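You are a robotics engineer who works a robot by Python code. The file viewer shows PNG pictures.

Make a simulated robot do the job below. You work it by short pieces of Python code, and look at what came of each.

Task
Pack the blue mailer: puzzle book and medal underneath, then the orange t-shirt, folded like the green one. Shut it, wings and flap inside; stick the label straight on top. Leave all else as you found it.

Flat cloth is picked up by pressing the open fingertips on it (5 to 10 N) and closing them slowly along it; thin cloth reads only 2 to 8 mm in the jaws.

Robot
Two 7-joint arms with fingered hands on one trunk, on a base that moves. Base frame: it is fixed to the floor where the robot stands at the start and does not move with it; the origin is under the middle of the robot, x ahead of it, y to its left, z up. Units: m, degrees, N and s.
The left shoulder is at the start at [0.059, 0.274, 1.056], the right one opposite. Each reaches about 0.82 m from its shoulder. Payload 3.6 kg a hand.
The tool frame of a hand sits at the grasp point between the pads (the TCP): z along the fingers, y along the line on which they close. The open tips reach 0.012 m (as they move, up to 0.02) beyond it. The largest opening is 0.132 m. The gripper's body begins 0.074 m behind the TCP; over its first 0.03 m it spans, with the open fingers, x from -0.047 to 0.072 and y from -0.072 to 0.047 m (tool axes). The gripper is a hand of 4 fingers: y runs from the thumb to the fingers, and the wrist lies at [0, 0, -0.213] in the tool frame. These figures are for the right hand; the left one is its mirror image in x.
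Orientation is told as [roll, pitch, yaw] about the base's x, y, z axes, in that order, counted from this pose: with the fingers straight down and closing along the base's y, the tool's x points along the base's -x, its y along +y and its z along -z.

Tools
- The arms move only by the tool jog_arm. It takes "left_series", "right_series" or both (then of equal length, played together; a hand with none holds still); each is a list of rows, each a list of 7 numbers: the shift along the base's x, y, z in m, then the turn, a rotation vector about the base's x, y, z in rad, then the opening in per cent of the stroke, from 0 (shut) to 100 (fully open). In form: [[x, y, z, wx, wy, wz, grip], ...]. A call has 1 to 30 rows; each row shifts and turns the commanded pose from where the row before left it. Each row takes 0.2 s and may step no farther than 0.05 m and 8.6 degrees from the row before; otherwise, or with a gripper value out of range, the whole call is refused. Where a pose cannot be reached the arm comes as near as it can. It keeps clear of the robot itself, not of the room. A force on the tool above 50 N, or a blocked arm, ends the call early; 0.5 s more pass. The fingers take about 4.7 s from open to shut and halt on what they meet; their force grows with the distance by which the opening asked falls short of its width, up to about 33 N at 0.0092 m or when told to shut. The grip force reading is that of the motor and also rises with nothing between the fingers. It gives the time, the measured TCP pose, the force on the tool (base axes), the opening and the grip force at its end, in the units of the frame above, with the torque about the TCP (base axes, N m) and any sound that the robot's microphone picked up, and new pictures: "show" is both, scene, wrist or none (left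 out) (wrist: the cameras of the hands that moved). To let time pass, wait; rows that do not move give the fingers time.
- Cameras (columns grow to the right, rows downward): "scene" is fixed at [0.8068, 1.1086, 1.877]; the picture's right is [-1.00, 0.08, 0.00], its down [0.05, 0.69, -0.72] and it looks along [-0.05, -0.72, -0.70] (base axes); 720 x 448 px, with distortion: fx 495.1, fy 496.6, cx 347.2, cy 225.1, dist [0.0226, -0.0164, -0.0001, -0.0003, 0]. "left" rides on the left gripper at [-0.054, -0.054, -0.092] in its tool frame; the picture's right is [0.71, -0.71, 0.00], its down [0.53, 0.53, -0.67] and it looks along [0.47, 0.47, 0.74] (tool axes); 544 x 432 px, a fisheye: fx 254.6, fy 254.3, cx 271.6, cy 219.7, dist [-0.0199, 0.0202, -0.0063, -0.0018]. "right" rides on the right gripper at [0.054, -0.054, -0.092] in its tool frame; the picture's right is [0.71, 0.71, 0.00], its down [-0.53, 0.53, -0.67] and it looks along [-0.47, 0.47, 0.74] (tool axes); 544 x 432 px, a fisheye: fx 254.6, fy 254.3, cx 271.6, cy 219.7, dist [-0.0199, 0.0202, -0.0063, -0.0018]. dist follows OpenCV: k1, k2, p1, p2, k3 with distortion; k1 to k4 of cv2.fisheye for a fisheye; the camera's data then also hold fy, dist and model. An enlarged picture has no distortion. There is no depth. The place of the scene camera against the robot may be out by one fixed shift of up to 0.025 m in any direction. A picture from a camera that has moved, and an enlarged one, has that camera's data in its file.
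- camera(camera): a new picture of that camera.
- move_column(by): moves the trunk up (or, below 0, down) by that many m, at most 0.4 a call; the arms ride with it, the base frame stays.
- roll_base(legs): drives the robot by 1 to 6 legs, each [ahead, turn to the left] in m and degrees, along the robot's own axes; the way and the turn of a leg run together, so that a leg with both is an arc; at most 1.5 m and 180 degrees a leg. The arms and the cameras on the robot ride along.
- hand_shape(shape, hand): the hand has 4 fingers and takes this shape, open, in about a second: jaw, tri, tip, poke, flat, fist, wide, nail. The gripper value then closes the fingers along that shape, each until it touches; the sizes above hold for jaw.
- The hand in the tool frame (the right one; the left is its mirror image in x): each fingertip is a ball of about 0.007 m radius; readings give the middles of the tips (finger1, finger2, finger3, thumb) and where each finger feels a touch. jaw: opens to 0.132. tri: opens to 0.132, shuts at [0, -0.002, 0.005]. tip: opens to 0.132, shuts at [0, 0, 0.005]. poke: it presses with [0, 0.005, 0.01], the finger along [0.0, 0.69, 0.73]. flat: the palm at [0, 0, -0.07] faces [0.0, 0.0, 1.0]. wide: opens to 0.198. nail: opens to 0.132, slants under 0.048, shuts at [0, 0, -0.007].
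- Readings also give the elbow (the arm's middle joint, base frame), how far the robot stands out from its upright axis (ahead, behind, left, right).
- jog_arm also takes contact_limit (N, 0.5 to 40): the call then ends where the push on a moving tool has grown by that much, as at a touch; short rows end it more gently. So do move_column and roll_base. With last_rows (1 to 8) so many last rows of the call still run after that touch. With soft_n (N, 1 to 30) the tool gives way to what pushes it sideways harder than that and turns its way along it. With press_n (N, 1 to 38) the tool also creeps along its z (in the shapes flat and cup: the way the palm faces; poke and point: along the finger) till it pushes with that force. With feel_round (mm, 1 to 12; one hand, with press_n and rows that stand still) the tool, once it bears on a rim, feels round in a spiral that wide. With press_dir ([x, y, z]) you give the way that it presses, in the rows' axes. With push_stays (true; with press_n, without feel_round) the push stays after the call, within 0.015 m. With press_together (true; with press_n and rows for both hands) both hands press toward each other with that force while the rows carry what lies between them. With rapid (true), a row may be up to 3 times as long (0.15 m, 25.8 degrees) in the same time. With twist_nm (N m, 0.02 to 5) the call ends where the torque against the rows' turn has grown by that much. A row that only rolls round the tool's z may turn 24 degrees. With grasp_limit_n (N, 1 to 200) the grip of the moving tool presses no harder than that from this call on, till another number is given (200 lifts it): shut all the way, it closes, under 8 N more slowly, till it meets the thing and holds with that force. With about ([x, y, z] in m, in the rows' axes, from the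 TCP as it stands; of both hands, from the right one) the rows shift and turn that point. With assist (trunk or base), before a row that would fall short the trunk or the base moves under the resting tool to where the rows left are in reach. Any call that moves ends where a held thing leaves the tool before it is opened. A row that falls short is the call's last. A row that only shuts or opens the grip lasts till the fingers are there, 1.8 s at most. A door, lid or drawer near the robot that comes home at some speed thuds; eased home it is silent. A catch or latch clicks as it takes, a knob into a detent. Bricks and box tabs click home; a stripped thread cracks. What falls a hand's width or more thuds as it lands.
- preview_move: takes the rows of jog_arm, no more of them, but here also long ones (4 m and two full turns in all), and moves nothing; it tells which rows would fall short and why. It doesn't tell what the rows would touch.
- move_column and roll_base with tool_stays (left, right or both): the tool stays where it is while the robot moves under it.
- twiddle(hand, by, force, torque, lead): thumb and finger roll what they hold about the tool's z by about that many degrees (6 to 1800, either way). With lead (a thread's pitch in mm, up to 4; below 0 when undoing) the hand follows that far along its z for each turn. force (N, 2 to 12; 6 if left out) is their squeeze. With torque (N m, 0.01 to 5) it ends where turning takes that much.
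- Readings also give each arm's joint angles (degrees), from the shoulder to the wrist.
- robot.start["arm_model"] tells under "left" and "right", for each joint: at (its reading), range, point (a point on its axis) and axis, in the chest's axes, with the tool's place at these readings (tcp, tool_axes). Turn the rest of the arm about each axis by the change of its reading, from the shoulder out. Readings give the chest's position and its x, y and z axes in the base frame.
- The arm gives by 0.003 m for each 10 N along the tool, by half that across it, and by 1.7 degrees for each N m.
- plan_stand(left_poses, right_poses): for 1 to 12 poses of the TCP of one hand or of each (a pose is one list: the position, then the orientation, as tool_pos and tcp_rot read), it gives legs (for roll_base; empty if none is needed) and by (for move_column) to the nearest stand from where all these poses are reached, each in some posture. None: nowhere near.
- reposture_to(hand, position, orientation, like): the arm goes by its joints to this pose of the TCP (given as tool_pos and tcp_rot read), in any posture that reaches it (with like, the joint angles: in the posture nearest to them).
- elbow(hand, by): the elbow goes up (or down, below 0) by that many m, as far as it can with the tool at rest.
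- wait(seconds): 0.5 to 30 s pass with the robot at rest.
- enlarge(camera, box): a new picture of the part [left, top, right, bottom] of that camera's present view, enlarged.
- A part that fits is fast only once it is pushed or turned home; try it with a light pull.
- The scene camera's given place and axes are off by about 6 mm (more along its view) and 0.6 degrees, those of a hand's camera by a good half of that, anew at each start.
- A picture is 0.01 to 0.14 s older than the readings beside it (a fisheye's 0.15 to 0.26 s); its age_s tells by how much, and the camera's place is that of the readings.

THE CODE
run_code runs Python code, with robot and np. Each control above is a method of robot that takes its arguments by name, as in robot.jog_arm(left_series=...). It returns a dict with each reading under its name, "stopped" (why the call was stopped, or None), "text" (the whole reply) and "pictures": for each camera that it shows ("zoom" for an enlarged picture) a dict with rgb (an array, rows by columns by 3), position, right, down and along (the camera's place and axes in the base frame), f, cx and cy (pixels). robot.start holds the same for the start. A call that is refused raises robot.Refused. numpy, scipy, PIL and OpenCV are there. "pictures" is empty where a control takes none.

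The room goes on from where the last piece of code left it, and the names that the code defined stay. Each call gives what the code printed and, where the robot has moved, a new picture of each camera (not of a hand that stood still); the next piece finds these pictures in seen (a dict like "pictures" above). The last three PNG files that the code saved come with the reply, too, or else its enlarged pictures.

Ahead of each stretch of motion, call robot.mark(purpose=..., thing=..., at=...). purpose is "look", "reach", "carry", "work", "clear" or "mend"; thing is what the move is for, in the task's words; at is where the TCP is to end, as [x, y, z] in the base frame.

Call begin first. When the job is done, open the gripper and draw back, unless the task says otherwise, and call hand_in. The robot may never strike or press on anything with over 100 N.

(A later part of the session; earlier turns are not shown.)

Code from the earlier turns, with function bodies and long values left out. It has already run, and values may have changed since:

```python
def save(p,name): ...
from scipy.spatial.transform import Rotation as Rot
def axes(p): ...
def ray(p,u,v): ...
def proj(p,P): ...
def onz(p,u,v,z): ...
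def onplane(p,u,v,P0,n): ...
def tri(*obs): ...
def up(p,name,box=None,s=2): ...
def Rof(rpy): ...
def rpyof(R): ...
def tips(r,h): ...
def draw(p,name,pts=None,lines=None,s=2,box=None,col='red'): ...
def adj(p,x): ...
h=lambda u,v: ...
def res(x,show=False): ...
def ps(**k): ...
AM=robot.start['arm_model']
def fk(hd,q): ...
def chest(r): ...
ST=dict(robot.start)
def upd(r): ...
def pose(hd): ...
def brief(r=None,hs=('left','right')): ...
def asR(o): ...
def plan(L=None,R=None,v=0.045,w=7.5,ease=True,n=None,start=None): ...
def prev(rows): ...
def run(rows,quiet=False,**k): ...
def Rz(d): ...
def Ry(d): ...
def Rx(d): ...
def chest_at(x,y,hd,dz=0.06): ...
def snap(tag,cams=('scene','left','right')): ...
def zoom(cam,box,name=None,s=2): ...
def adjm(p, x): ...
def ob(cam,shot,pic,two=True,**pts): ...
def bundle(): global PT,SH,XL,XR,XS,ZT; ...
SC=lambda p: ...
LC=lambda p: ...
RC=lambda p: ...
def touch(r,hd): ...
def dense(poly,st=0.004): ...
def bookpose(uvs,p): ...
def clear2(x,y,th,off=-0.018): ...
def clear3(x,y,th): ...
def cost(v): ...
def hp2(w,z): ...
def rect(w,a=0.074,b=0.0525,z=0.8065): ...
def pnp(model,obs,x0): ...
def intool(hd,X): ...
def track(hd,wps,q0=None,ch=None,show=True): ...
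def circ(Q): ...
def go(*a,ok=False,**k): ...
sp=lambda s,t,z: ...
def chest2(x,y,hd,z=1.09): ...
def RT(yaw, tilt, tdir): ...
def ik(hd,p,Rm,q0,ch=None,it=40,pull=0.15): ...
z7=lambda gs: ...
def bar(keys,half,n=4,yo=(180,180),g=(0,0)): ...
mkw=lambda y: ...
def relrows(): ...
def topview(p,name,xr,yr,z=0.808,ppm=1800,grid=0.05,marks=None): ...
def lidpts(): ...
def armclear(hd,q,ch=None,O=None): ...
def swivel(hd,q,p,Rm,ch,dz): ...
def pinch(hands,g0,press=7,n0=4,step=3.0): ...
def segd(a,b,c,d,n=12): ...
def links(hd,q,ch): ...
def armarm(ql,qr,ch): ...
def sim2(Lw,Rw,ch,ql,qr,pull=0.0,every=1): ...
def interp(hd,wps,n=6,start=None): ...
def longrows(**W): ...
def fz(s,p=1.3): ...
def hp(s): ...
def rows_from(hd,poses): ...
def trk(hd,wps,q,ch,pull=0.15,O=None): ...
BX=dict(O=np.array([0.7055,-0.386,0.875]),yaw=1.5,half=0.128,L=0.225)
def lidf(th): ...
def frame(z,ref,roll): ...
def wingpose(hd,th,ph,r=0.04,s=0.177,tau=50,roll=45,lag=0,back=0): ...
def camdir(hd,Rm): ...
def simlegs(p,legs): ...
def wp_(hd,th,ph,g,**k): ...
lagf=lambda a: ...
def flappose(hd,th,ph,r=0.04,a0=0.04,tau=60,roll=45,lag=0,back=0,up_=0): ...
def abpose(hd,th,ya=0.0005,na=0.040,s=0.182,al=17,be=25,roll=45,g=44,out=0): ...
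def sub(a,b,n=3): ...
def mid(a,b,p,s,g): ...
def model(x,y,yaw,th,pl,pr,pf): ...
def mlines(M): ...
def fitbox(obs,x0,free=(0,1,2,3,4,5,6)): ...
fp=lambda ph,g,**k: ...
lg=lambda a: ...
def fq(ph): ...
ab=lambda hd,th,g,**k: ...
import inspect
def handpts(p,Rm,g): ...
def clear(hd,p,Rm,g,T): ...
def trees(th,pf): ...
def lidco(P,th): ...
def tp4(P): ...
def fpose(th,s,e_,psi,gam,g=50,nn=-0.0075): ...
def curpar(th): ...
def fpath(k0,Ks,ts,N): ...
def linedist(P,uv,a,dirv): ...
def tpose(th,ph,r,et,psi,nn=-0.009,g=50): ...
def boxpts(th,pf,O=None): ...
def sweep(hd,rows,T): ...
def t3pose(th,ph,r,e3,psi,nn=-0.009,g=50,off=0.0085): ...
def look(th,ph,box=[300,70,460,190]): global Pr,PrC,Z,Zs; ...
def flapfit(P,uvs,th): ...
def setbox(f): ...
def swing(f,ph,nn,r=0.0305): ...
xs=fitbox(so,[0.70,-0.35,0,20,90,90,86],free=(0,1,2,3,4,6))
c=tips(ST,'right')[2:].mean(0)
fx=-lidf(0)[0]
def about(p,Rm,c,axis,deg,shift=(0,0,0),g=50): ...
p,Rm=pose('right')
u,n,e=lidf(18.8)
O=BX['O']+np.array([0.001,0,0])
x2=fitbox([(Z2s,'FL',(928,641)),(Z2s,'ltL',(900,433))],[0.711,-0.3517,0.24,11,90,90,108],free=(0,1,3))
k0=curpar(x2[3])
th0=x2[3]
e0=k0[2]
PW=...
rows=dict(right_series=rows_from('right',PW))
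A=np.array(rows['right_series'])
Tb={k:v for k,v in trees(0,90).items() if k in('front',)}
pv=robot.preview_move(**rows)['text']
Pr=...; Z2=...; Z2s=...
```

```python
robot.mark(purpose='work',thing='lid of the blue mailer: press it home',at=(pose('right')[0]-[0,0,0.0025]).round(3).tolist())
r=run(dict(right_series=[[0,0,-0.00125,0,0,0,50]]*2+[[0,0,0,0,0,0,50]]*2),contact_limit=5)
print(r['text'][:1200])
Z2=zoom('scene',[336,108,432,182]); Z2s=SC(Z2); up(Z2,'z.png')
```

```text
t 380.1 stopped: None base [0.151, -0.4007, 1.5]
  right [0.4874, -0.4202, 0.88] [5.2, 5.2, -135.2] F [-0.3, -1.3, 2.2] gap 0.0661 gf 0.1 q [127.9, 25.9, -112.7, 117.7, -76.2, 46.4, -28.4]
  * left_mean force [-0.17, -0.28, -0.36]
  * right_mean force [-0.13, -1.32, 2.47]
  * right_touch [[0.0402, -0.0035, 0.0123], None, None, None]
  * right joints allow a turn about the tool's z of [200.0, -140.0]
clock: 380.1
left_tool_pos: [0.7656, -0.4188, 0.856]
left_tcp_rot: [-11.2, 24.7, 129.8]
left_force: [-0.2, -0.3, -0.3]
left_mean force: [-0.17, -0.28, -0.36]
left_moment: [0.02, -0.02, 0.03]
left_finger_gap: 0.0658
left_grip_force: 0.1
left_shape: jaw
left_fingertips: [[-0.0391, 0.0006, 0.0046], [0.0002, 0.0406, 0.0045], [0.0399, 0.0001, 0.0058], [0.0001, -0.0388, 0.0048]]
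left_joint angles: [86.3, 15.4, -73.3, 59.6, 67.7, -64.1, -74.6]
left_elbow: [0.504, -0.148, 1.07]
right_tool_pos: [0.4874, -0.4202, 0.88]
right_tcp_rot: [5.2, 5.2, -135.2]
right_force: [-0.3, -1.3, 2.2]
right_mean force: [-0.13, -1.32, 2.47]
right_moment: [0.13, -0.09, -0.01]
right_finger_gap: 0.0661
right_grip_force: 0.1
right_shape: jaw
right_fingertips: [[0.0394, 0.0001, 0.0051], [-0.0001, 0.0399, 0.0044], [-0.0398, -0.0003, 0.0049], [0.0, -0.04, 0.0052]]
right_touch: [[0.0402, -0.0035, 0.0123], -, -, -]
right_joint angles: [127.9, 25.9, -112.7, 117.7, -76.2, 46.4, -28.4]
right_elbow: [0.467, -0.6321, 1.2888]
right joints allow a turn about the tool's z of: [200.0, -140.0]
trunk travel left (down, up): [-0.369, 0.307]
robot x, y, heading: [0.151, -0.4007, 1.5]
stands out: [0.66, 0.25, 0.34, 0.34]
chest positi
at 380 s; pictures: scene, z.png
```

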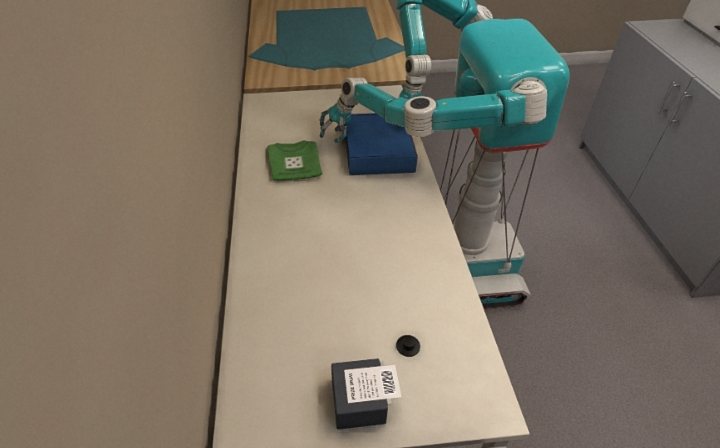

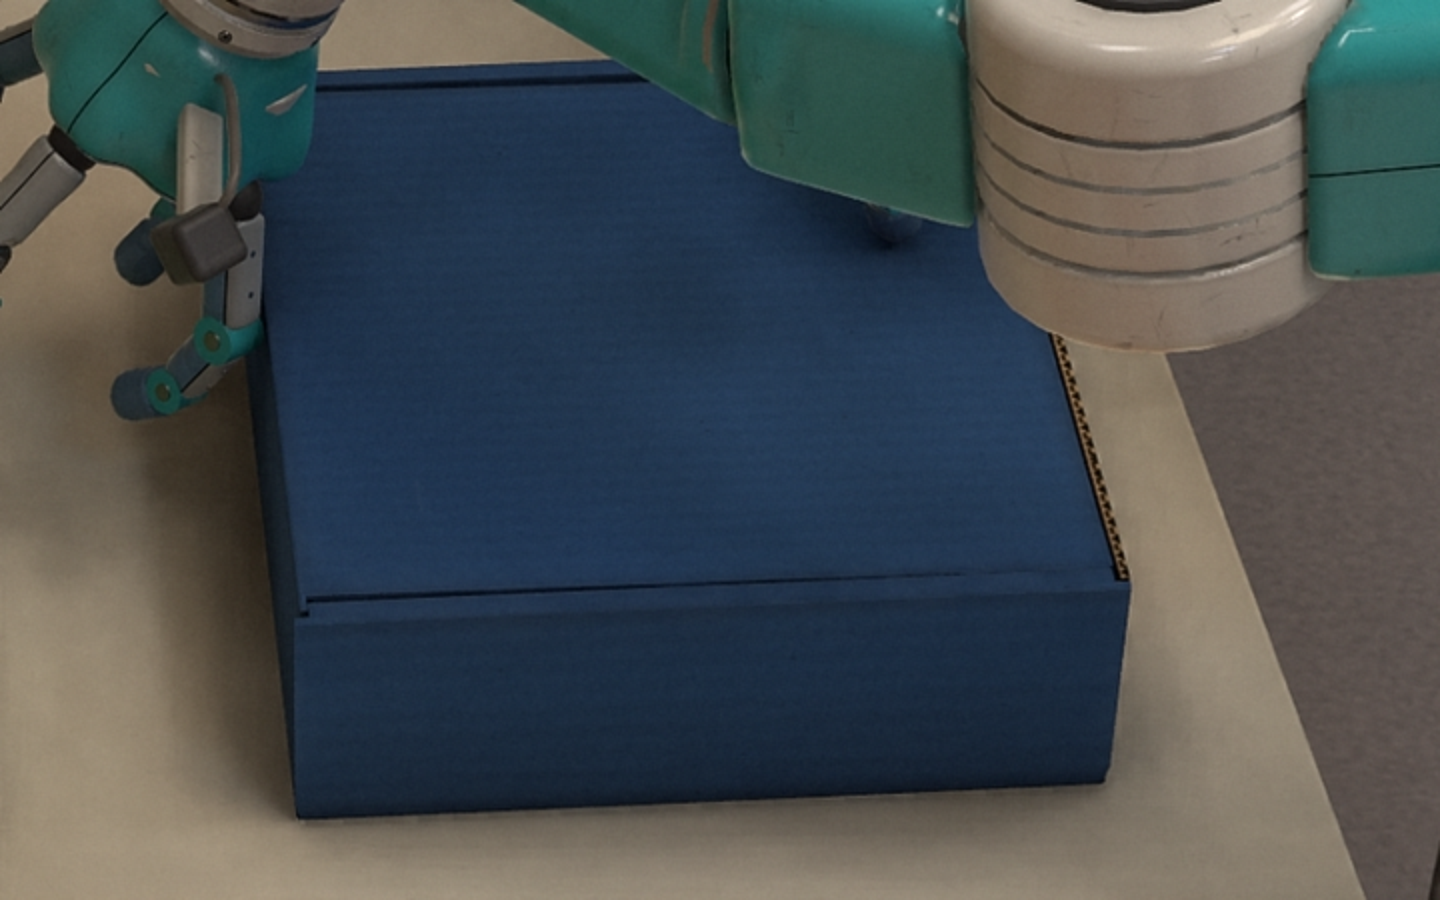

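```python
ZD=zoom('scene',[322,350,422,434],'a.png')
ZB=zoom('scene',[400,10,620,320],'b.png')
print(np.array(AM['left']['range']).T, ST['stands out'])
```

```text
[[ -66.  -23. -147.    2. -164. -115. -172.]
 [ 170.  147.  147.  144.  164.  115.  172.]] [0.66, 0.25, 0.34, 0.34]
at 380 s; pictures: a.png, b.png
```

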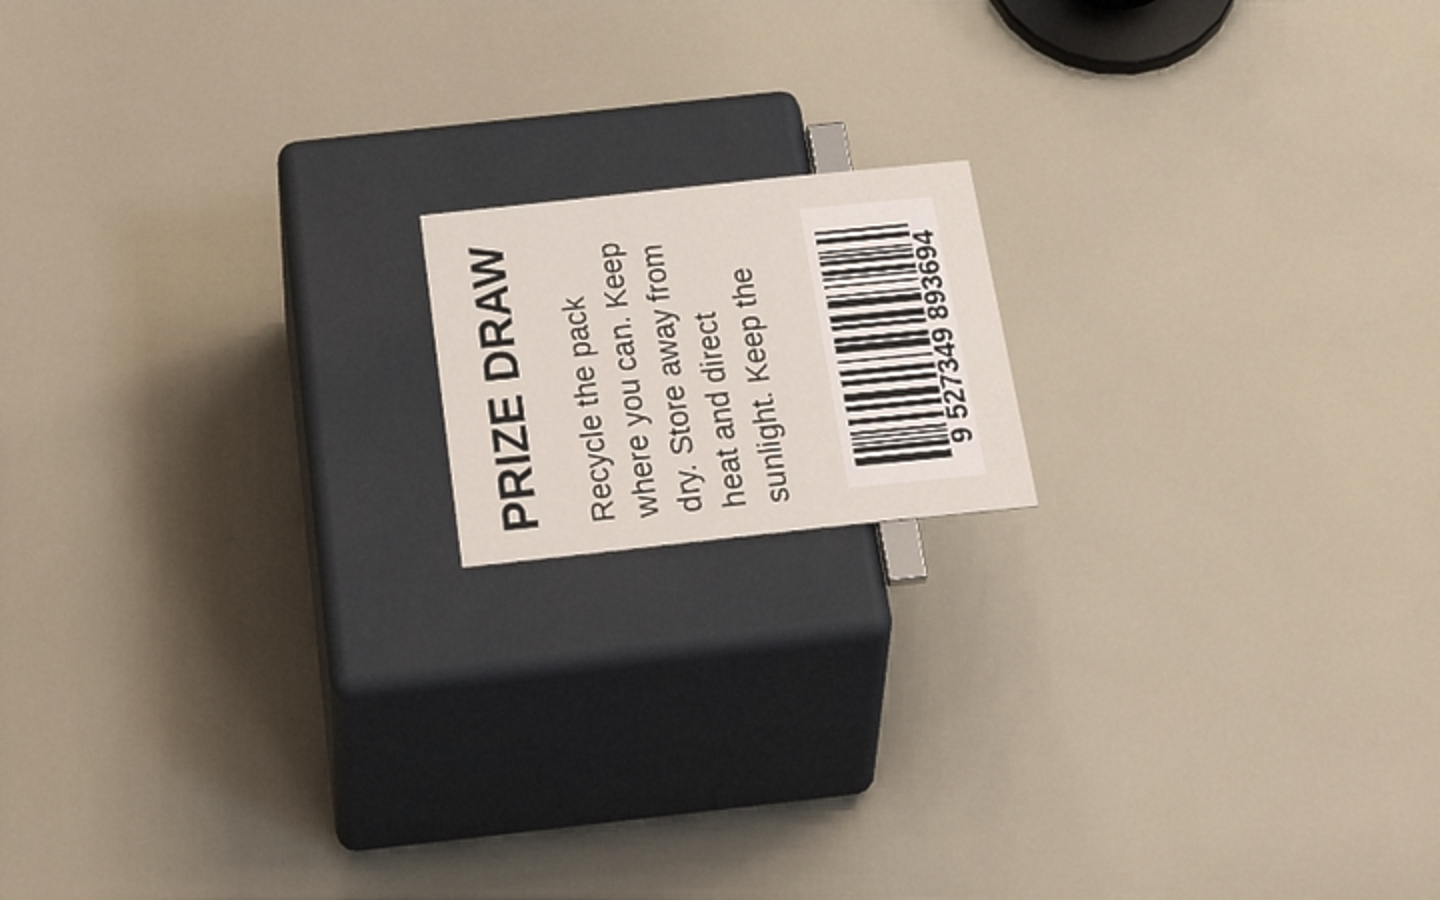

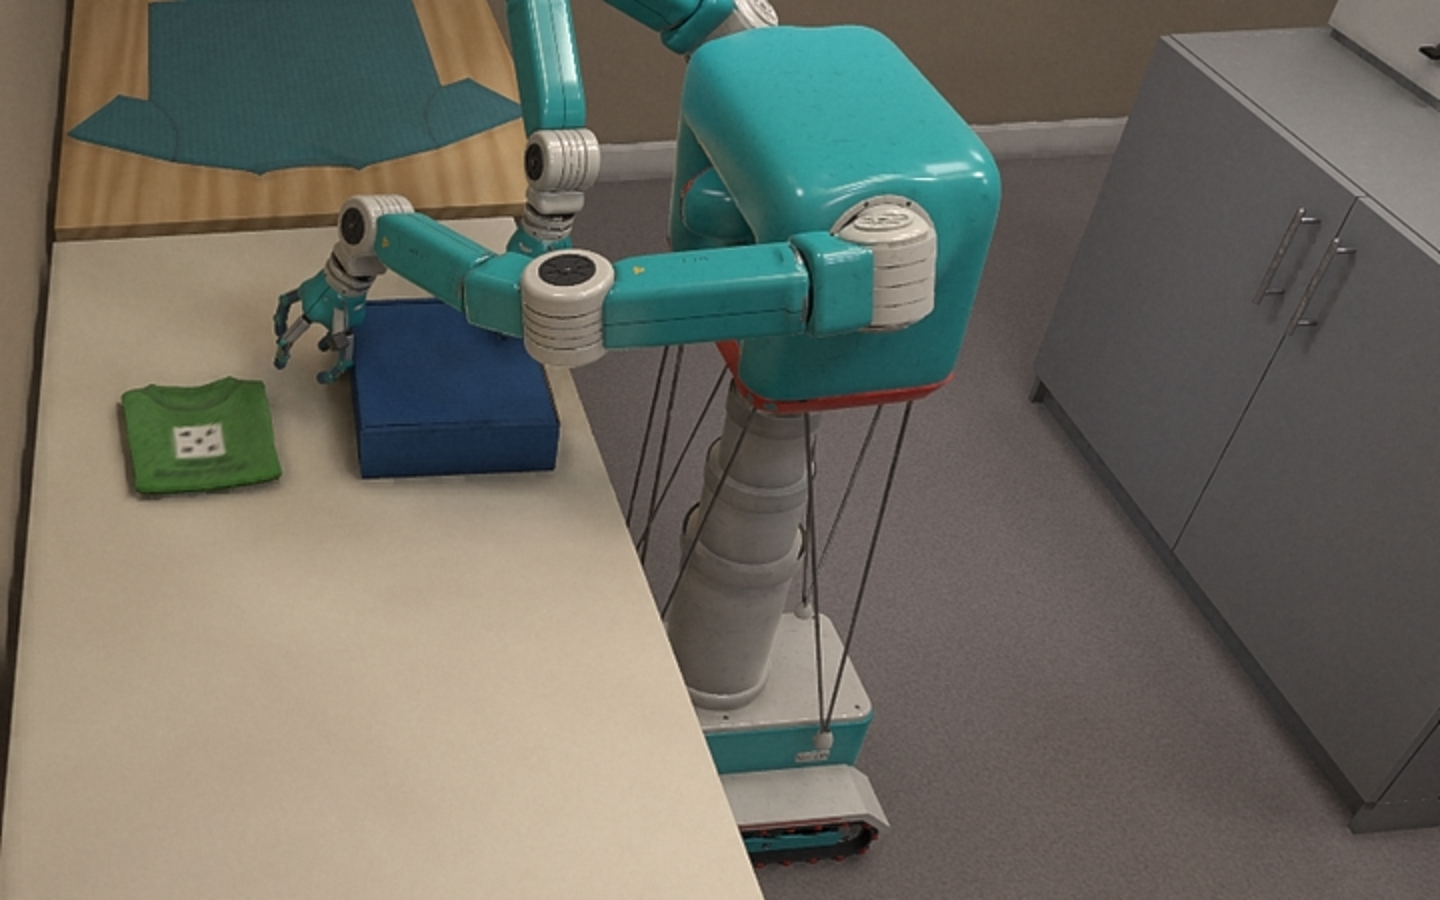

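```python
ZBs=SC(ZB); ZDs=SC(ZD)
for w in (0.17,0.19,0.21):
    print(w,[ (onplane(ZBs,*h(*uv),np.array([0,-0.4007+w,0]),np.array([0,1.,0]))).round(3) for uv in [(770,412),(945,390),(990,170),(800,180)]])
print([onz(ZBs,*h(*uv),0).round(3) for uv in [(850,860),(760,866)]])
LBL=np.array([onz(ZDs,*h(*uv),0.878) for uv in [(969,160),(1038,506),(462,568),(420,215)]]); print(LBL)
print('bar',[onz(ZDs,*h(*uv),0.874).round(4) for uv in [(846,123),(927,576),(808,127)]])
x3=fitbox([(Z2s,'FL',(1131,587)),(Z2s,'FbL',(1105,781)),(Z2s,'BL',(295,621)),(Z2s,'BbL',(297,819))],[0.71,-0.3517,0.24,0,90,90,90],free=(0,1,2))
BX['O']=np.array([x3[0],x3[1],0.874]); BX['yaw']=float(x3[2])
```

```text
0.17 [array([ 0.229, -0.231,  0.863]), array([ 0.025, -0.231,  0.882]), array([ 0.057, -0.231,  1.158]), array([ 0.257, -0.231,  1.155])]
0.19 [array([ 0.238, -0.211,  0.878]), array([ 0.037, -0.211,  0.897]), array([ 0.069, -0.211,  1.168]), array([ 0.265, -0.211,  1.166])]
0.21 [array([ 0.247, -0.191,  0.893]), array([ 0.049, -0.191,  0.911]), array([ 0.08 , -0.191,  1.179]), array([ 0.273, -0.191,  1.176])]
[array([-0.065, -0.202,  0.   ]), array([ 0.08 , -0.203, -0.   ])]
[[0.6698 0.5477 0.878 ]
 [0.6675 0.6231 0.878 ]
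 [0.7805 0.6268 0.878 ]
 [0.783  0.551  0.878 ]]
bar [array([0.6934, 0.5349, 0.874 ]), array([0.6906, 0.6337, 0.874 ]), array([0.7013, 0.5352, 0.874 ])]
[ 0.7058 -0.3547 -0.6796  0.     90.     90.     90.    ] [('FL', np.float64(1.2)), ('FbL', np.float64(1.2)), ('BL', np.float64(0.9)), ('BbL', np.float64(0.5))]
at 380 s; pictures: none, as the robot has not moved
```

```python
LID=np.array([[0.59,-0.355,0.874]])
def hori(hh,pitch,cam='up',hd='right'):
    z=Rz(hh)@np.array([np.cos(np.radians(pitch)),0,-np.sin(np.radians(pitch))])
    best=None
    for roll in (45,135,-45,-135):
        Rm=frame(z,np.array([0,0,1.]),roll); c=Rm@[-1 if hd=='left' else 1,-1,0]
        if best is None or c[2]>best[0]: best=(c[2],Rm)
    return best[1]
qr=np.array(ST['right_joint angles']); ql=np.array(ST['left_joint angles']); ch=chest(ST)
p,Rm=pose('right')
def ride(p,Rm,a,b):
    Q=Rz(b[2]-a[2]); return np.array([b[0],b[1],0])+Q@(np.array(p)-[a[0],a[1],0]),Q@Rm
A0=(0.151,-0.4007,1.5)
for P,hh,Qh in [((0.185,-0.02,85.5),33,-38),((0.185,0.02,75),30,-40)]:
    print('== P',P)
    up1=(np.array([0.53,-0.50,0.98]),Ry(-25)@Rm)
    q=trk('right',[up1],qr,ch,pull=0.05)
    chP=chest2(*P); a=ride(*up1,A0,P)
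    Rp=hori(hh,8); tp=np.array([0.679,0.585,0.878]); b=(None,Rp)
    print('rot needed',np.degrees(Rot.from_matrix(Rp@a[1].T).magnitude()))
    q=trk('right',[mid(a,b,[0.45,0.43,0.97],0.5,30),(tp-0.08*Rp[:,2]+[0,0,0.02],Rp),(tp,Rp),(tp+[-0.08,-0.04,0.07],Rp)],q,chP,pull=0.05)
    Q=(P[0],P[1],Qh); chQ=chest2(*Q); a=ride(tp+[-0.08,-0.04,0.07],Rp,P,Q); print('after turn',a[0])
    Rq=Ry(24)@hori(hh-2.5,0); b=(None,Rq)
    q=trk('right',[mid(a,b,[0.47,-0.58,0.97],0.33,0),mid(a,b,[0.52,-0.47,0.97],0.66,0),(np.array([0.55,-0.355,0.96]),Rq),(np.array([0.55,-0.355,0.915]),Rq),(np.array([0.50,-0.385,0.93]),Rq)],q,chQ,pull=0.05)
```

```text
== P (0.185, -0.02, 85.5)
r [ 0.53 -0.5   0.98] [  24.   22. -131.] q [ 127.   48. -102.  137. -102.   69.  -15.] err 0.0 elb [ 0.45 -0.75  1.31] lid 0.123
rot needed 130.70479736966044
r [0.45 0.43 0.97] [   2.   67. -111.] q [ 101.   55. -104.  140. -150.  105.   38.] err 0.0045 elb [0.63 0.26 1.19] lid 0.403
r [0.613 0.542 0.909] [-79.  44. 131.] q [  88.   47. -110.   94. -156.  105.   87.] err 0.0 elb [0.62 0.28 1.11] lid 0.401
r [0.679 0.585 0.878] [-79.  44. 131.] q [  85.   46. -114.   78. -157.   89.   87.] err 0.0 elb [0.62 0.28 1.09] lid 0.4
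r [0.599 0.545 0.948] [-79.  44. 131.] q [  94.   47. -110.   97. -151.  106.   86.] err 0.0 elb [0.61 0.28 1.14] lid 0.401
after turn [ 0.4276 -0.6771  0.948 ]
r [ 0.47 -0.58  0.97] [-70.  43.  53.] q [ 116.   51. -133.  123. -163.   80.   96.] err 0.0002 elb [ 0.19 -0.52  1.25] lid 0.183
r [ 0.52 -0.47  0.97] [-65.  37.  95.] q [  45.   53.  -41.  126. -158.   54.   12.] err 0.0455 elb [ 0.07 -0.56  0.97] lid 0.16
r [ 0.55  -0.355  0.96 ] [-66.  30. 135.] q [  96.   60. -104.  111. -108.   -8.  -12.] err 0.0001 elb [ 0.15 -0.56  1.17] lid 0.102
r [ 0.55  -0.355  0.915] [-66.  30. 135.] q [  86.   57. -100.  109. -108.   -7.  -18.] err 0.0 elb [ 0.15 -0.57  1.13] lid 0.073
r [ 0.5   -0.385  0.93 ] [-66.  30. 135.] q [  93.   67. -110.  115. -116.  -14.  -10.] err 0.0 elb [ 0.1  -0.57  1.16] lid 0.101
== P (0.185, 0.02, 75)
r [ 0.53 -0.5   0.98] [  24.   22. -131.] q [ 127.   48. -102.  137. -102.   69.  -15.] err 0.0 elb [ 0.45 -0.75  1.31] lid 0.123
rot needed 125.63738907693887
r [0.45 0.43 0.97] [  -1.   65. -120.] q [ 105.   41. -101.  134. -142.  105.   43.] err 0.0 elb [0.61 0.26 1.2 ] lid 0.395
r [0.61  0.545 0.909] [-79.  44. 128.] q [  93.   33. -112.   87. -151.  103.   88.] err 0.0 elb [0.6  0.28 1.11] lid 0.392
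r [0.679 0.585 0.878] [-79.  44. 128.] q [  89.   32. -116.   71. -153.   88.   86.] err 0.0 elb [0.6  0.28 1.09] lid 0.391
r [0.599 0.545 0.948] [-79.  44. 128.] q [  98.   34. -112.   91. -147.  105.   86.] err 0.0 elb [0.59 0.28 1.14] lid 0.392
after turn [ 0.4858 -0.5771  0.948 ]
r [ 0.47 -0.58  0.97] [-70.  43.  56.] q [ 124.   45. -146.  117. -163.   68.  107.] err 0.0184 elb [ 0.19 -0.45  1.27] lid 0.139
r [ 0.52 -0.47  0.97] [-65.  38.  96.] q [  42.   50.  -34.  118. -150.   50.   -1.] err 0.0477 elb [ 0.06 -0.5   0.95] lid 0.16
r [ 0.55  -0.355  0.96 ] [-65.  31. 133.] q [ 70.  58. -69. 106. -71.  17. -62.] err 0.0001 elb [ 0.1  -0.53  1.07] lid 0.103
r [ 0.55  -0.355  0.915] [-65.  31. 133.] q [ 66.  55. -71. 103. -68.  15. -70.] err 0.0 elb [ 0.1  -0.53  1.04] lid 0.074
r [ 0.5   -0.385  0.93 ] [-65.  31. 133.] q [ 60.  65. -65. 109. -58.  19. -80.] err 0.0 elb [ 0.05 -0.53  1.05] lid 0.102
at 380 s; pictures: none, as the robot has not moved
```

```python
pl,Rl=pose('left'); pr,Rr=pose('right')
LID=np.array([[0.59,-0.355,0.874]])
for P,hh,Q in [((0.2,0.3,33),-10,(0.07,-0.47,0)),((0.2,0.24,40),0,(0.05,-0.5,3))]:
    print('== P',P)
    Rp=hori(hh,8,hd='left'); tp=np.array([0.679,0.585,0.878])
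    pre=ride(tp+Rz(hh)@[-0.13,0,0.09],Rp,P,A0); print('pre at A0',pre[0],'rot',np.degrees(Rot.from_matrix(pre[1]@Rl.T).magnitude()))
    a=(pl,Rl)
    q=trk('left',[mid(a,pre,[0.775,-0.41,0.93],0.1,45),mid(a,pre,[0.72,-0.39,0.97],0.5,40),pre],ql,ch,pull=0.05)
    chP=chest2(*P)
    q=trk('left',[(tp-0.06*Rp[:,2]+[0,0,0.0],Rp),(tp,Rp),(tp+Rz(hh)@[-0.10,0,0.09],Rp)],q,chP,pull=0.05)
    chQ=chest2(*Q); a=ride(tp+Rz(hh)@[-0.10,0,0.09],Rp,P,Q); print('after drive',a[0])
    Rq=Ry(23)@hori(hh-2.5,0,hd='left'); b=(None,Rq)
    q=trk('left',[(np.array([0.55,-0.355,0.95]),Rq),(np.array([0.55,-0.355,0.915]),Rq),(np.array([0.50,-0.35,0.93]),Rq)],q,chQ,pull=0.05)
    Rpr=frame(np.array([0.27,0.0,-0.96]),np.array([1.,0,0]),45)
    for roll in (45,135,-45,-135):
        Rpr=frame(np.array([0.27,0.0,-0.96]),np.array([1.,0,0]),roll)
        if Rot.from_matrix(Rpr@Rr.T).magnitude()<1.8:
            print('roll',roll,camdir('right',Rpr)); q2=trk('right',[(np.array([0.55,-0.6,0.98]),Rpr),(np.array([0.665,-0.355,0.895]),Rpr)],qr,chQ,pull=0.05); print('aa',armarm(q,q2,chQ))
```

```text
== P (0.2, 0.3, 33)
pre at A0 [ 0.611  -0.3218  0.968 ] rot 130.29705627694264
l [ 0.775 -0.41   0.93 ] [-23.  24. 117.] q [ 93.  21. -75.  66.  67. -66. -80.] err 0.0 elb [ 0.51 -0.13  1.12] lid 0.127
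l [ 0.72 -0.39  0.97] [-59.   3.  75.] q [ 97.  35. -88. 105.  32. -65. -83.] err 0.0 elb [ 0.5  -0.06  1.15] lid 0.104
l [ 0.611 -0.322  0.968] [-79. -44.  41.] q [  84.   61. -100.  134.  -27.  -51. -110.] err 0.0 elb [0.43 0.08 1.12] lid 0.071
l [0.62  0.595 0.886] [-79. -44.  72.] q [  75.   45.  -98.  113.  -35.  -47. -107.] err 0.0 elb [0.25 0.83 1.05] lid 0.915
l [0.679 0.585 0.878] [-79. -44.  72.] q [  76.   37.  -96.  100.  -33.  -41. -105.] err 0.0 elb [0.28 0.8  1.04] lid 0.904
l [0.581 0.602 0.968] [-79. -44.  72.] q [  83.   57.  -96.  129.  -23.  -49. -113.] err 0.0 elb [0.21 0.85 1.11] lid 0.909
after drive [ 0.5538 -0.4237  0.968 ]
l [ 0.55  -0.355  0.95 ] [-62. -36.  59.] q [  86.   53.  -92.  137.    9.  -83. -114.] err 0.0 elb [ 0.39 -0.04  1.12] lid 0.091
l [ 0.55  -0.355  0.915] [-62. -36.  59.] q [  82.   51.  -95.  135.    3.  -83. -113.] err 0.0 elb [ 0.39 -0.04  1.1 ] lid 0.076
l [ 0.5  -0.35  0.93] [-62. -36.  59.] q [  86.   50.  -99.  143.    4.  -93. -109.] err 0.0132 elb [ 0.4  -0.05  1.11] lid 0.101
roll 45 [0. 1. 0.]
r [ 0.55 -0.6   0.98] [  11.   11. -134.] q [112.  52. -94. 107. -83.  72. -58.] err 0.0 elb [ 0.38 -0.86  1.24] lid 0.202
r [ 0.665 -0.355  0.895] [  11.   11. -134.] q [104. -12. -87.  14. -85.  73. -87.] err 0.0157 elb [ 0.36 -0.54  1.1 ] lid 0.05
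aa 0.183
roll 135 [1.  0.  0.3]
r [ 0.55 -0.6   0.98] [-11.  11. 134.] q [107.  52. -87. 107. -86.  77.  32.] err 0.0 elb [ 0.39 -0.87  1.22] lid 0.202
r [ 0.665 -0.355  0.895] [-11.  11. 134.] q [104. -12. -86.  14. -87.  73.   3.] err 0.0157 elb [ 0.36 -0.54  1.1 ] lid 0.05
aa 0.184
roll -45 [-1.   0.  -0.3]
r [ 0.55 -0.6   0.98] [ 11. -11. -46.] q [ 105.   52.  -84.  107.  -88.   79. -148.] err 0.0 elb [ 0.39 -0.87  1.21] lid 0.202
r [ 0.665 -0.355  0.895] [ 11. -11. -46.] q [ 104.  -15.  -83.    9.  -89.   74. -171.] err 0.0196 elb [ 0.38 -0.57  1.11] lid 0.05
aa 0.183
== P (0.2, 0.24, 40)
pre at A0 [ 0.6389 -0.348   0.968 ] rot 128.49533182310546
l [ 0.775 -0.41   0.93 ] [-22.  24. 117.] q [ 93.  20. -75.  66.  67. -66. -80.] err 0.0 elb [ 0.51 -0.13  1.12] lid 0.127
l [ 0.72 -0.39  0.97] [-58.   3.  77.] q [ 97.  34. -88. 104.  34. -67. -83.] err 0.0 elb [ 0.5  -0.07  1.15] lid 0.104
l [ 0.639 -0.348  0.968] [-79. -44.  44.] q [  87.   53. -100.  128.  -22.  -54. -110.] err 0.0 elb [0.46 0.04 1.12] lid 0.066
l [0.62  0.585 0.886] [-79. -44.  82.] q [  78.   39.  -98.  106.  -30.  -48. -107.] err 0.0 elb [0.21 0.75 1.05] lid 0.893
l [0.679 0.585 0.878] [-79. -44.  82.] q [  78.   30.  -96.   91.  -30.  -41. -105.] err 0.0 elb [0.25 0.73 1.04] lid 0.892
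l [0.579 0.585 0.968] [-79. -44.  82.] q [  85.   50.  -96.  122.  -18.  -51. -113.] err 0.0 elb [0.18 0.77 1.11] lid 0.893
after drive [ 0.5603 -0.4526  0.968 ]
l [ 0.55  -0.355  0.95 ] [-60. -40.  67.] q [  88.   49.  -92.  131.   14.  -87. -116.] err 0.0 elb [ 0.36 -0.07  1.12] lid 0.097
l [ 0.55  -0.355  0.915] [-60. -40.  67.] q [  84.   47.  -95.  128.    9.  -87. -114.] err 0.0 elb [ 0.36 -0.07  1.1 ] lid 0.077
l [ 0.5  -0.35  0.93] [-60. -40.  67.] q [  85.   47.  -95.  139.    9.  -97. -113.] err 0.0 elb [ 0.36 -0.07  1.1 ] lid 0.102
roll 45 [0. 1. 0.]
r [ 0.55 -0.6   0.98] [  11.   11. -134.] q [112.  50. -94. 103. -83.  72. -57.] err 0.0 elb [ 0.39 -0.86  1.24] lid 0.22
r [ 0.665 -0.355  0.895] [  11.   11. -134.] q [103. -14. -88.   8. -84.  71. -89.] err 0.0314 elb [ 0.37 -0.59  1.11] lid 0.045
aa 0.18
roll 135 [1.  0.  0.3]
r [ 0.55 -0.6   0.98] [-11.  11. 134.] q [107.  50. -87. 103. -87.  78.  33.] err 0.0 elb [ 0.39 -0.87  1.22] lid 0.22
r [ 0.665 -0.355  0.895] [-11.  11. 134.] q [103. -14. -87.   8. -85.  71.   1.] err 0.0314 elb [ 0.37 -0.59  1.11] lid 0.045
aa 0.18
roll -45 [-1.   0.  -0.3]
r [ 0.55 -0.6   0.98] [ 11. -11. -46.] q [ 105.   50.  -85.  103.  -88.   79. -147.] err 0.0 elb [ 0.4  -0.87  1.21] lid 0.218
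r [ 0.665 -0.355  0.895] [ 11. -11. -46.] q [ 102.  -10.  -85.   17.  -89.   71. -171.] err 0.045 elb [ 0.34 -0.56  1.1 ] lid 0.046
aa 0.181
at 380 s; pictures: none, as the robot has not moved
```

```python
P=(0.19,0.27,35); hh=-8
Rp=hori(hh,8,hd='left'); tp=np.array([0.679,0.585,0.878])
pre=ride(tp+Rz(hh)@[-0.14,0,0.085],Rp,P,A0); print(pre[0])
a=(pl,Rl)
WL=[mid(a,pre,[0.778,-0.417,0.905],0.04,50),mid(a,pre,[0.765,-0.40,0.955],0.25,44),mid(a,pre,[0.70,-0.36,0.975],0.65,36),(pre[0],pre[1],30)]
Rt=Ry(-14)@Rr; a=(pr,Rr); b=(None,Rt)
WR=[mid(a,b,[0.487,-0.425,0.915],0.1,50),mid(a,b,[0.495,-0.47,0.955],0.4,50),mid(a,b,[0.512,-0.54,0.975],0.8,50),(np.array([0.525,-0.59,0.98]),Rt,50)]
rows=plan(L=WL,R=WR,v=0.03,w=7.5)
T0=trees(-0.7,90)
o=sweep('left',rows,T0); o=sweep('right',rows,T0)
pv=robot.preview_move(**rows)['text']; print(len(rows['left_series']),pv)
```

```text
[ 0.6278 -0.3152  0.963 ]
lid [0.0053, 0.0249, 0.0354, 0.043, 0.0488, 0.0513, 0.051, 0.0508, 0.0511, 0.0517, 0.0522, 0.0526, 0.0527, 0.0526, 0.0518, 0.0505, 0.0493, 0.0482, 0.0474, 0.047]
back [0.0043, 0.024, 0.0348, 0.0426, 0.0485, 0.0511, 0.0508, 0.0507, 0.0511, 0.0521, 0.0537, 0.0557, 0.0579, 0.0602, 0.0631, 0.0665, 0.0705, 0.075, 0.0793, 0.0815]
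zmin [0.841, 0.867, 0.888, 0.906, 0.916, 0.923, 0.924, 0.924, 0.925, 0.926, 0.926, 0.926, 0.926, 0.926, 0.925, 0.924, 0.922, 0.921, 0.92, 0.92]
lid [0.0095, 0.0277, 0.0401, 0.051, 0.0601, 0.0661, 0.0699, 0.0731, 0.0759, 0.0783, 0.0811, 0.0844, 0.088, 0.0921, 0.0967, 0.1015, 0.1064, 0.1113, 0.1154, 0.1172]
flap [0.0165, 0.0276, 0.0401, 0.051, 0.0601, 0.0661, 0.0699, 0.0731, 0.0759, 0.0787, 0.0821, 0.0859, 0.0902, 0.0949, 0.1, 0.1054, 0.1108, 0.116, 0.1196, 0.1213]
front [0.0122, 0.0233, 0.0362, 0.0473, 0.0565, 0.0629, 0.0668, 0.0702, 0.0731, 0.0756, 0.0777, 0.0802, 0.0833, 0.087, 0.0913, 0.096, 0.1008, 0.1057, 0.1094, 0.1109]
zmin [0.874, 0.891, 0.906, 0.919, 0.929, 0.936, 0.94, 0.944, 0.947, 0.949, 0.951, 0.953, 0.954, 0.955, 0.956, 0.957, 0.958, 0.958, 0.958, 0.958]
20 every row is in reach
left fingertips at the last pose, as now bent (base frame): [[0.652, -0.3, 0.989], [0.647, -0.294, 0.934], [0.61, -0.337, 0.934], [0.616, -0.342, 0.989]]
right fingertips at the last pose, as now bent (base frame): [[0.553, -0.562, 0.985], [0.553, -0.618, 0.985], [0.5, -0.618, 0.965], [0.5, -0.561, 0.965]]
at 380 s; pictures: scene
```

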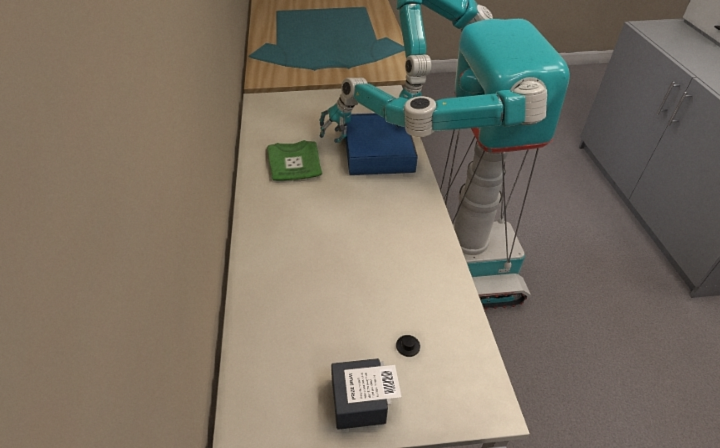

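```python
robot.mark(purpose='clear',thing='blue mailer, now shut',at=pre[0].round(3).tolist())
r=run(rows)
Z2=zoom('scene',[336,108,432,182]); Z2s=SC(Z2); up(Z2,'z.png')
```

```text
t 384.5 stopped: None base [0.151, -0.4007, 1.5]
  left [0.6269, -0.3153, 0.9629] [-78.3, -44.7, 39.9] F [-0.1, -0.1, 0.0] gap 0.0399 gf 0.0 q [88.7, 60.8, -105.7, 131.1, -30.4, -48.7, -103.6]
  right [0.5246, -0.5897, 0.9797] [15.4, 14.7, -133.1] F [0.3, -0.4, -0.9] gap 0.0661 gf 0.1 q [140.0, 64.3, -123.1, 139.3, -88.7, 53.3, -39.4]
  * left joints allow a turn about the tool's z of [100.0, -360.0]
  * right joints allow a turn about the tool's z of [210.0, -130.0]
at 384 s; pictures: scene, right, left, z.png
```

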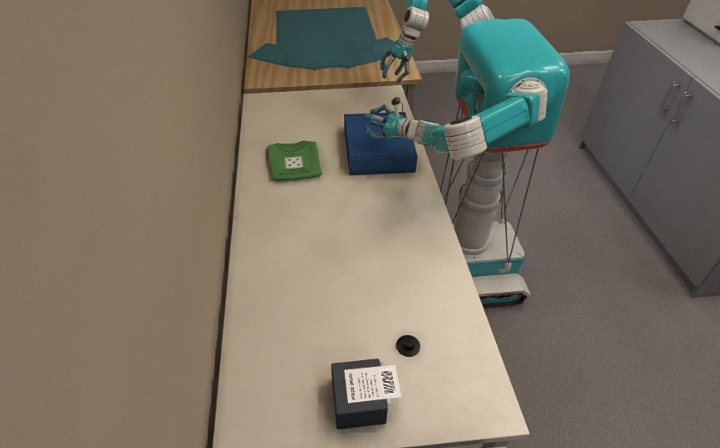

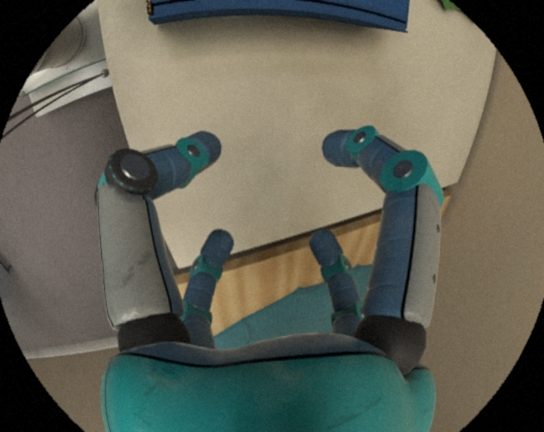

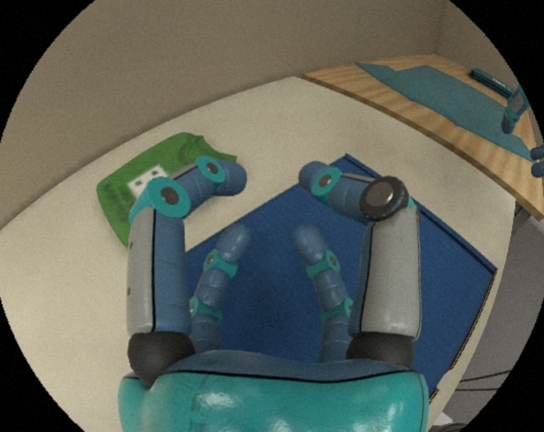

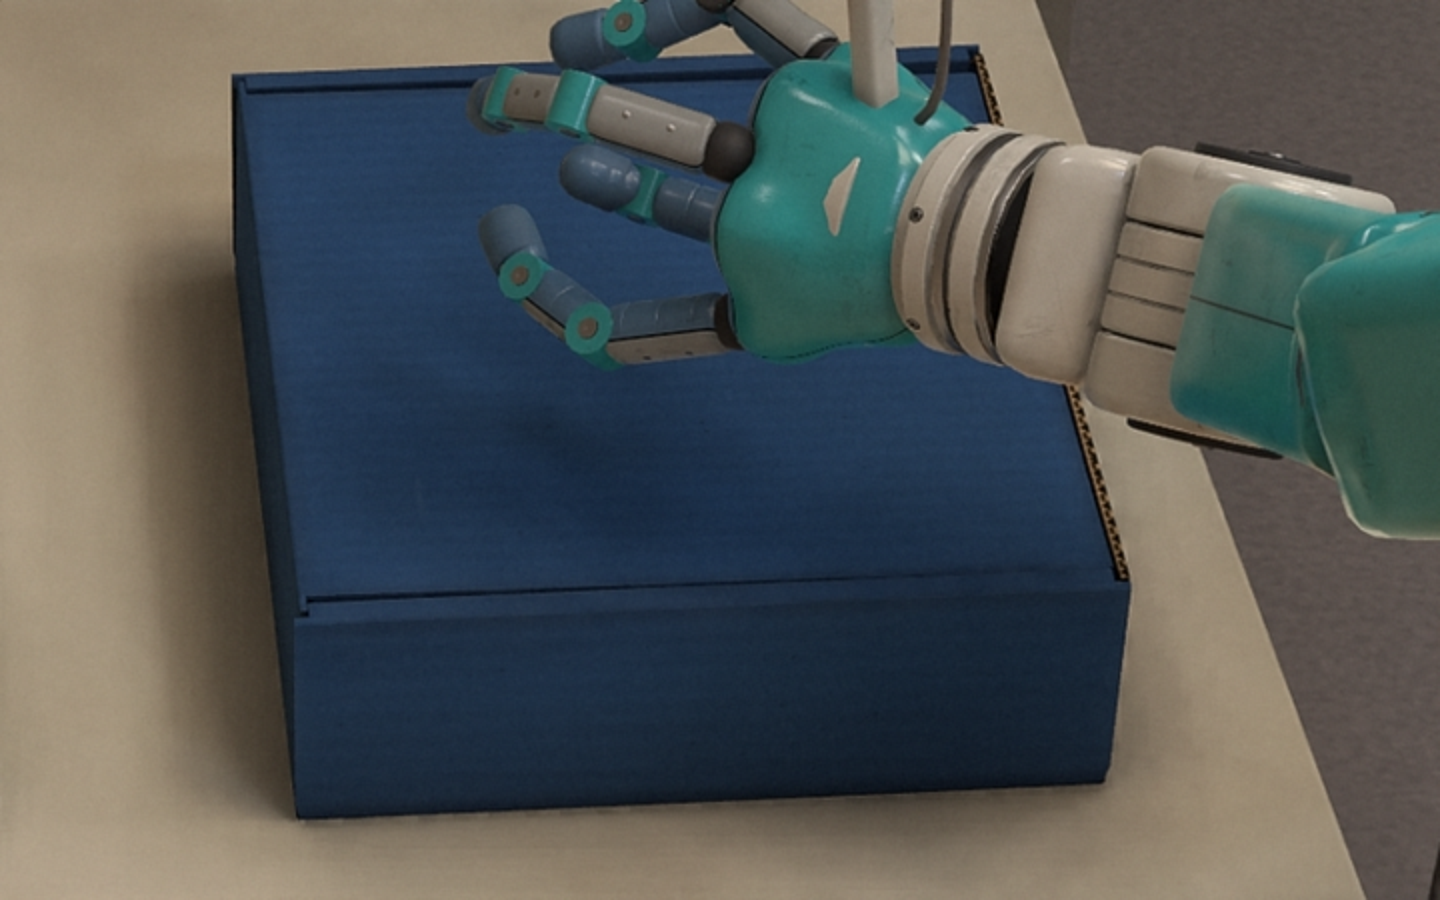

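```python
robot.mark(purpose='reach',thing='label on its dispenser',at=[0.679,0.585,0.878])
r=upd(robot.roll_base(legs=[[0,93]])); brief(r)
Pl=robot.camera(camera='left')['pictures']['left']; up(Pl,'l1.png')
Pr=robot.camera(camera='right')['pictures']['right']; up(Pr,'r1.png')
print(ST['stands out'])
```

```text
t 388.9 stopped: None base [0.2209, -0.3978, 93.3]
  left [0.1141, 0.0771, 0.9625] [-78.3, -44.6, 131.7] F [-0.1, -0.3, -0.1] gap 0.0403 gf 0.1 q [88.5, 61.3, -105.7, 131.2, -30.7, -48.4, -103.5]
  right [0.3921, -0.0166, 0.9795] [15.4, 14.7, -41.4] F [0.8, 0.4, -0.5] gap 0.0661 gf 0.0 q [139.9, 63.8, -122.8, 139.1, -88.6, 53.3, -39.1]
[0.52, 0.26, 0.54, 0.5]
at 389 s; pictures: scene, right, left, l1.png, r1.png
```

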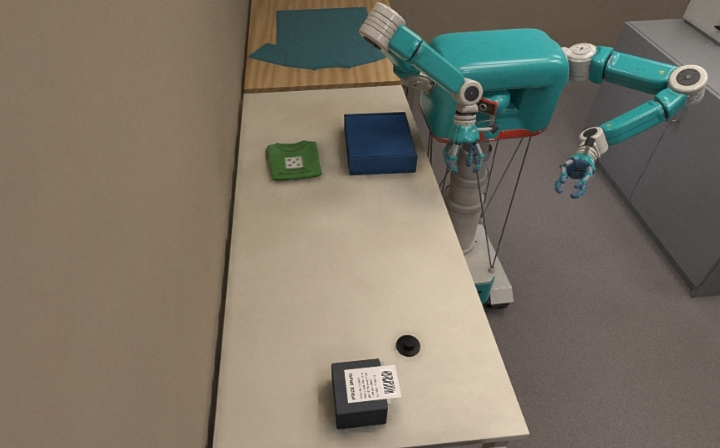

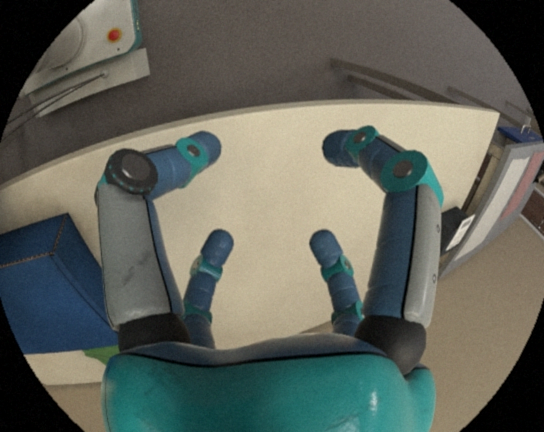

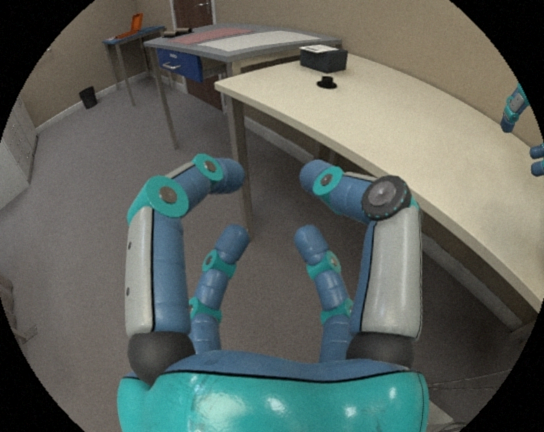

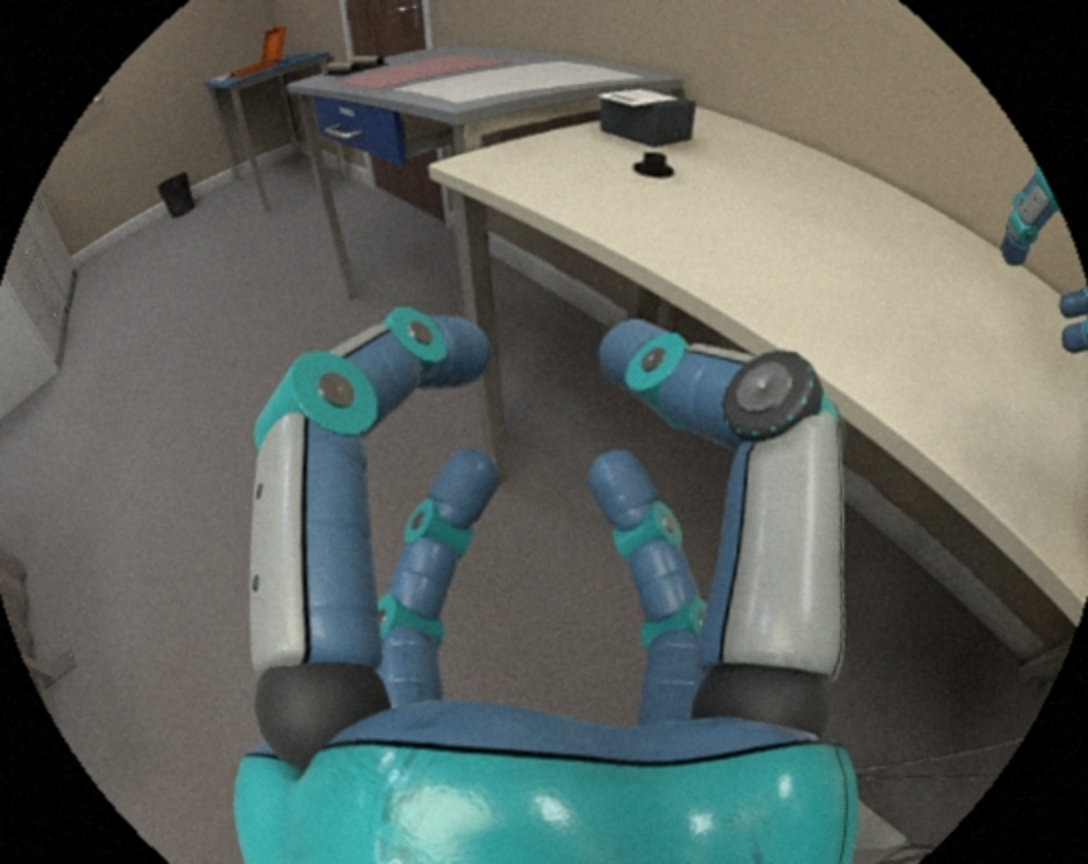

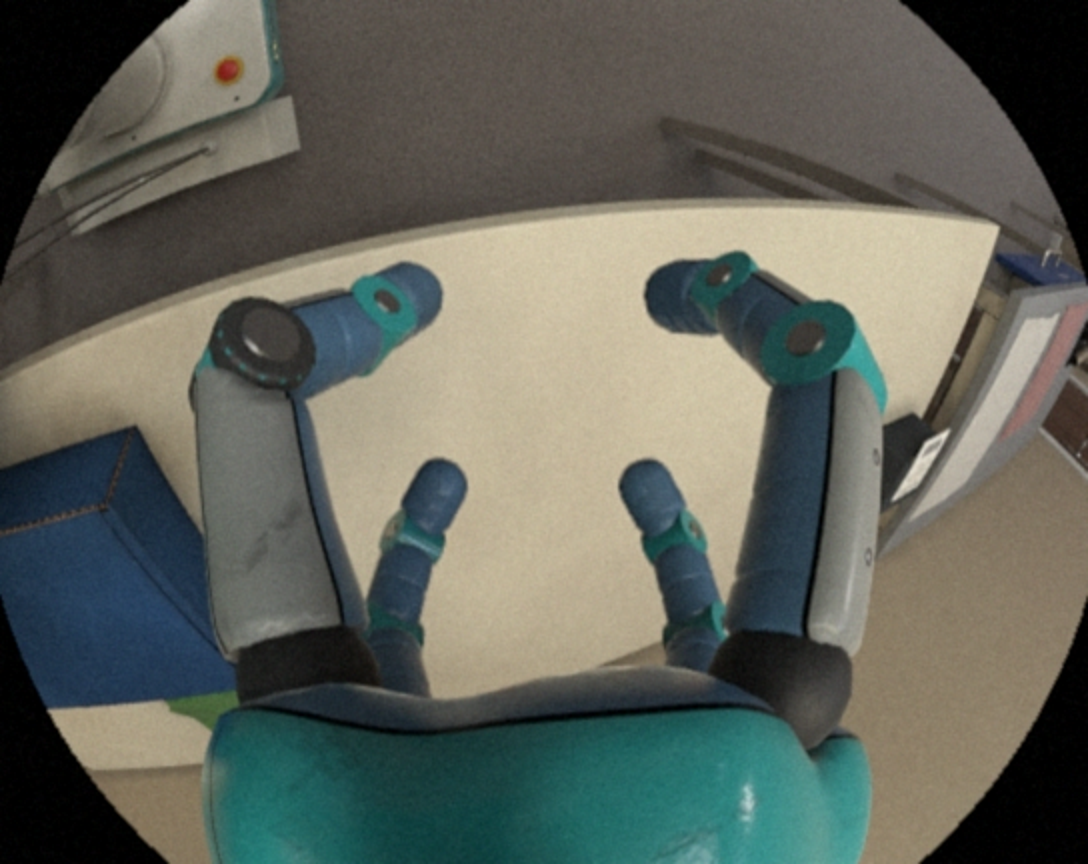

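```python
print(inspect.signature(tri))
def tri2(obs):
    A=np.zeros((3,3));b=np.zeros(3);R_=[]
    for P_,uv in obs:
        o,d=ray(P_,*h(*uv)); M_=np.eye(3)-np.outer(d,d); A+=M_; b+=M_@o; R_.append((M_,o))
    x=np.linalg.solve(A,b); return x,[round(float(np.linalg.norm(M_@(x-o))),4) for M_,o in R_]
g1=tri2([(LC(Pl),(459,114)),(RC(Pr),(1014,291))]); print('grey corner',g1)
print('own corner',tri2([(LC(Pl),(430,166)),(RC(Pr),(998,228))]))
print('leg',onz(LC(Pl),*h(497,478),0),onz(RC(Pr),*h(665,125),0))
```

```text
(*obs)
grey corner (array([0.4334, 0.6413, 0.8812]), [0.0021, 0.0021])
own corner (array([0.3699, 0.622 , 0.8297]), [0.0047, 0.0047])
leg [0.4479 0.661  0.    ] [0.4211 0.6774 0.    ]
at 389 s; pictures: none, as the robot has not moved
```

```python
r=upd(robot.roll_base(legs=[[0.45,12],[0.17,-66]])); brief(r)
Pl=robot.camera(camera='left')['pictures']['left']; up(Pl,'l1.png')
print(r['text'][:300])
```

```text
t 395.2 stopped: None base [0.169, 0.232, 39.4]
  left [0.4915, 0.5949, 0.9629] [-78.3, -44.6, 77.9] F [0.0, -0.1, 0.1] gap 0.0403 gf 0.1 q [88.5, 61.2, -105.7, 131.2, -30.6, -48.5, -103.6]
  right [0.5806, 0.3147, 0.98] [15.5, 14.8, -95.2] F [0.4, -0.3, -0.5] gap 0.0661 gf 0.1 q [139.8, 64.2, -122.8, 139.3, -88.7, 53.4, -39.3]
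clock: 395.2
left_tool_pos: [0.4915, 0.5949, 0.9629]
left_tcp_rot: [-78.3, -44.6, 77.9]
left_force: [0.0, -0.1, 0.1]
left_moment: [-0.03, 0.11, -0.02]
left_finger_gap: 0.0403
left_grip_force: 0.1
left_shape: jaw
left_fingertips: [[-0.0261, -0.0003, 0.0069], [-0.0001, 0.0273, 0.0062], [0.0274, 0.0002
at 395 s; pictures: scene, right, left, l1.png
```

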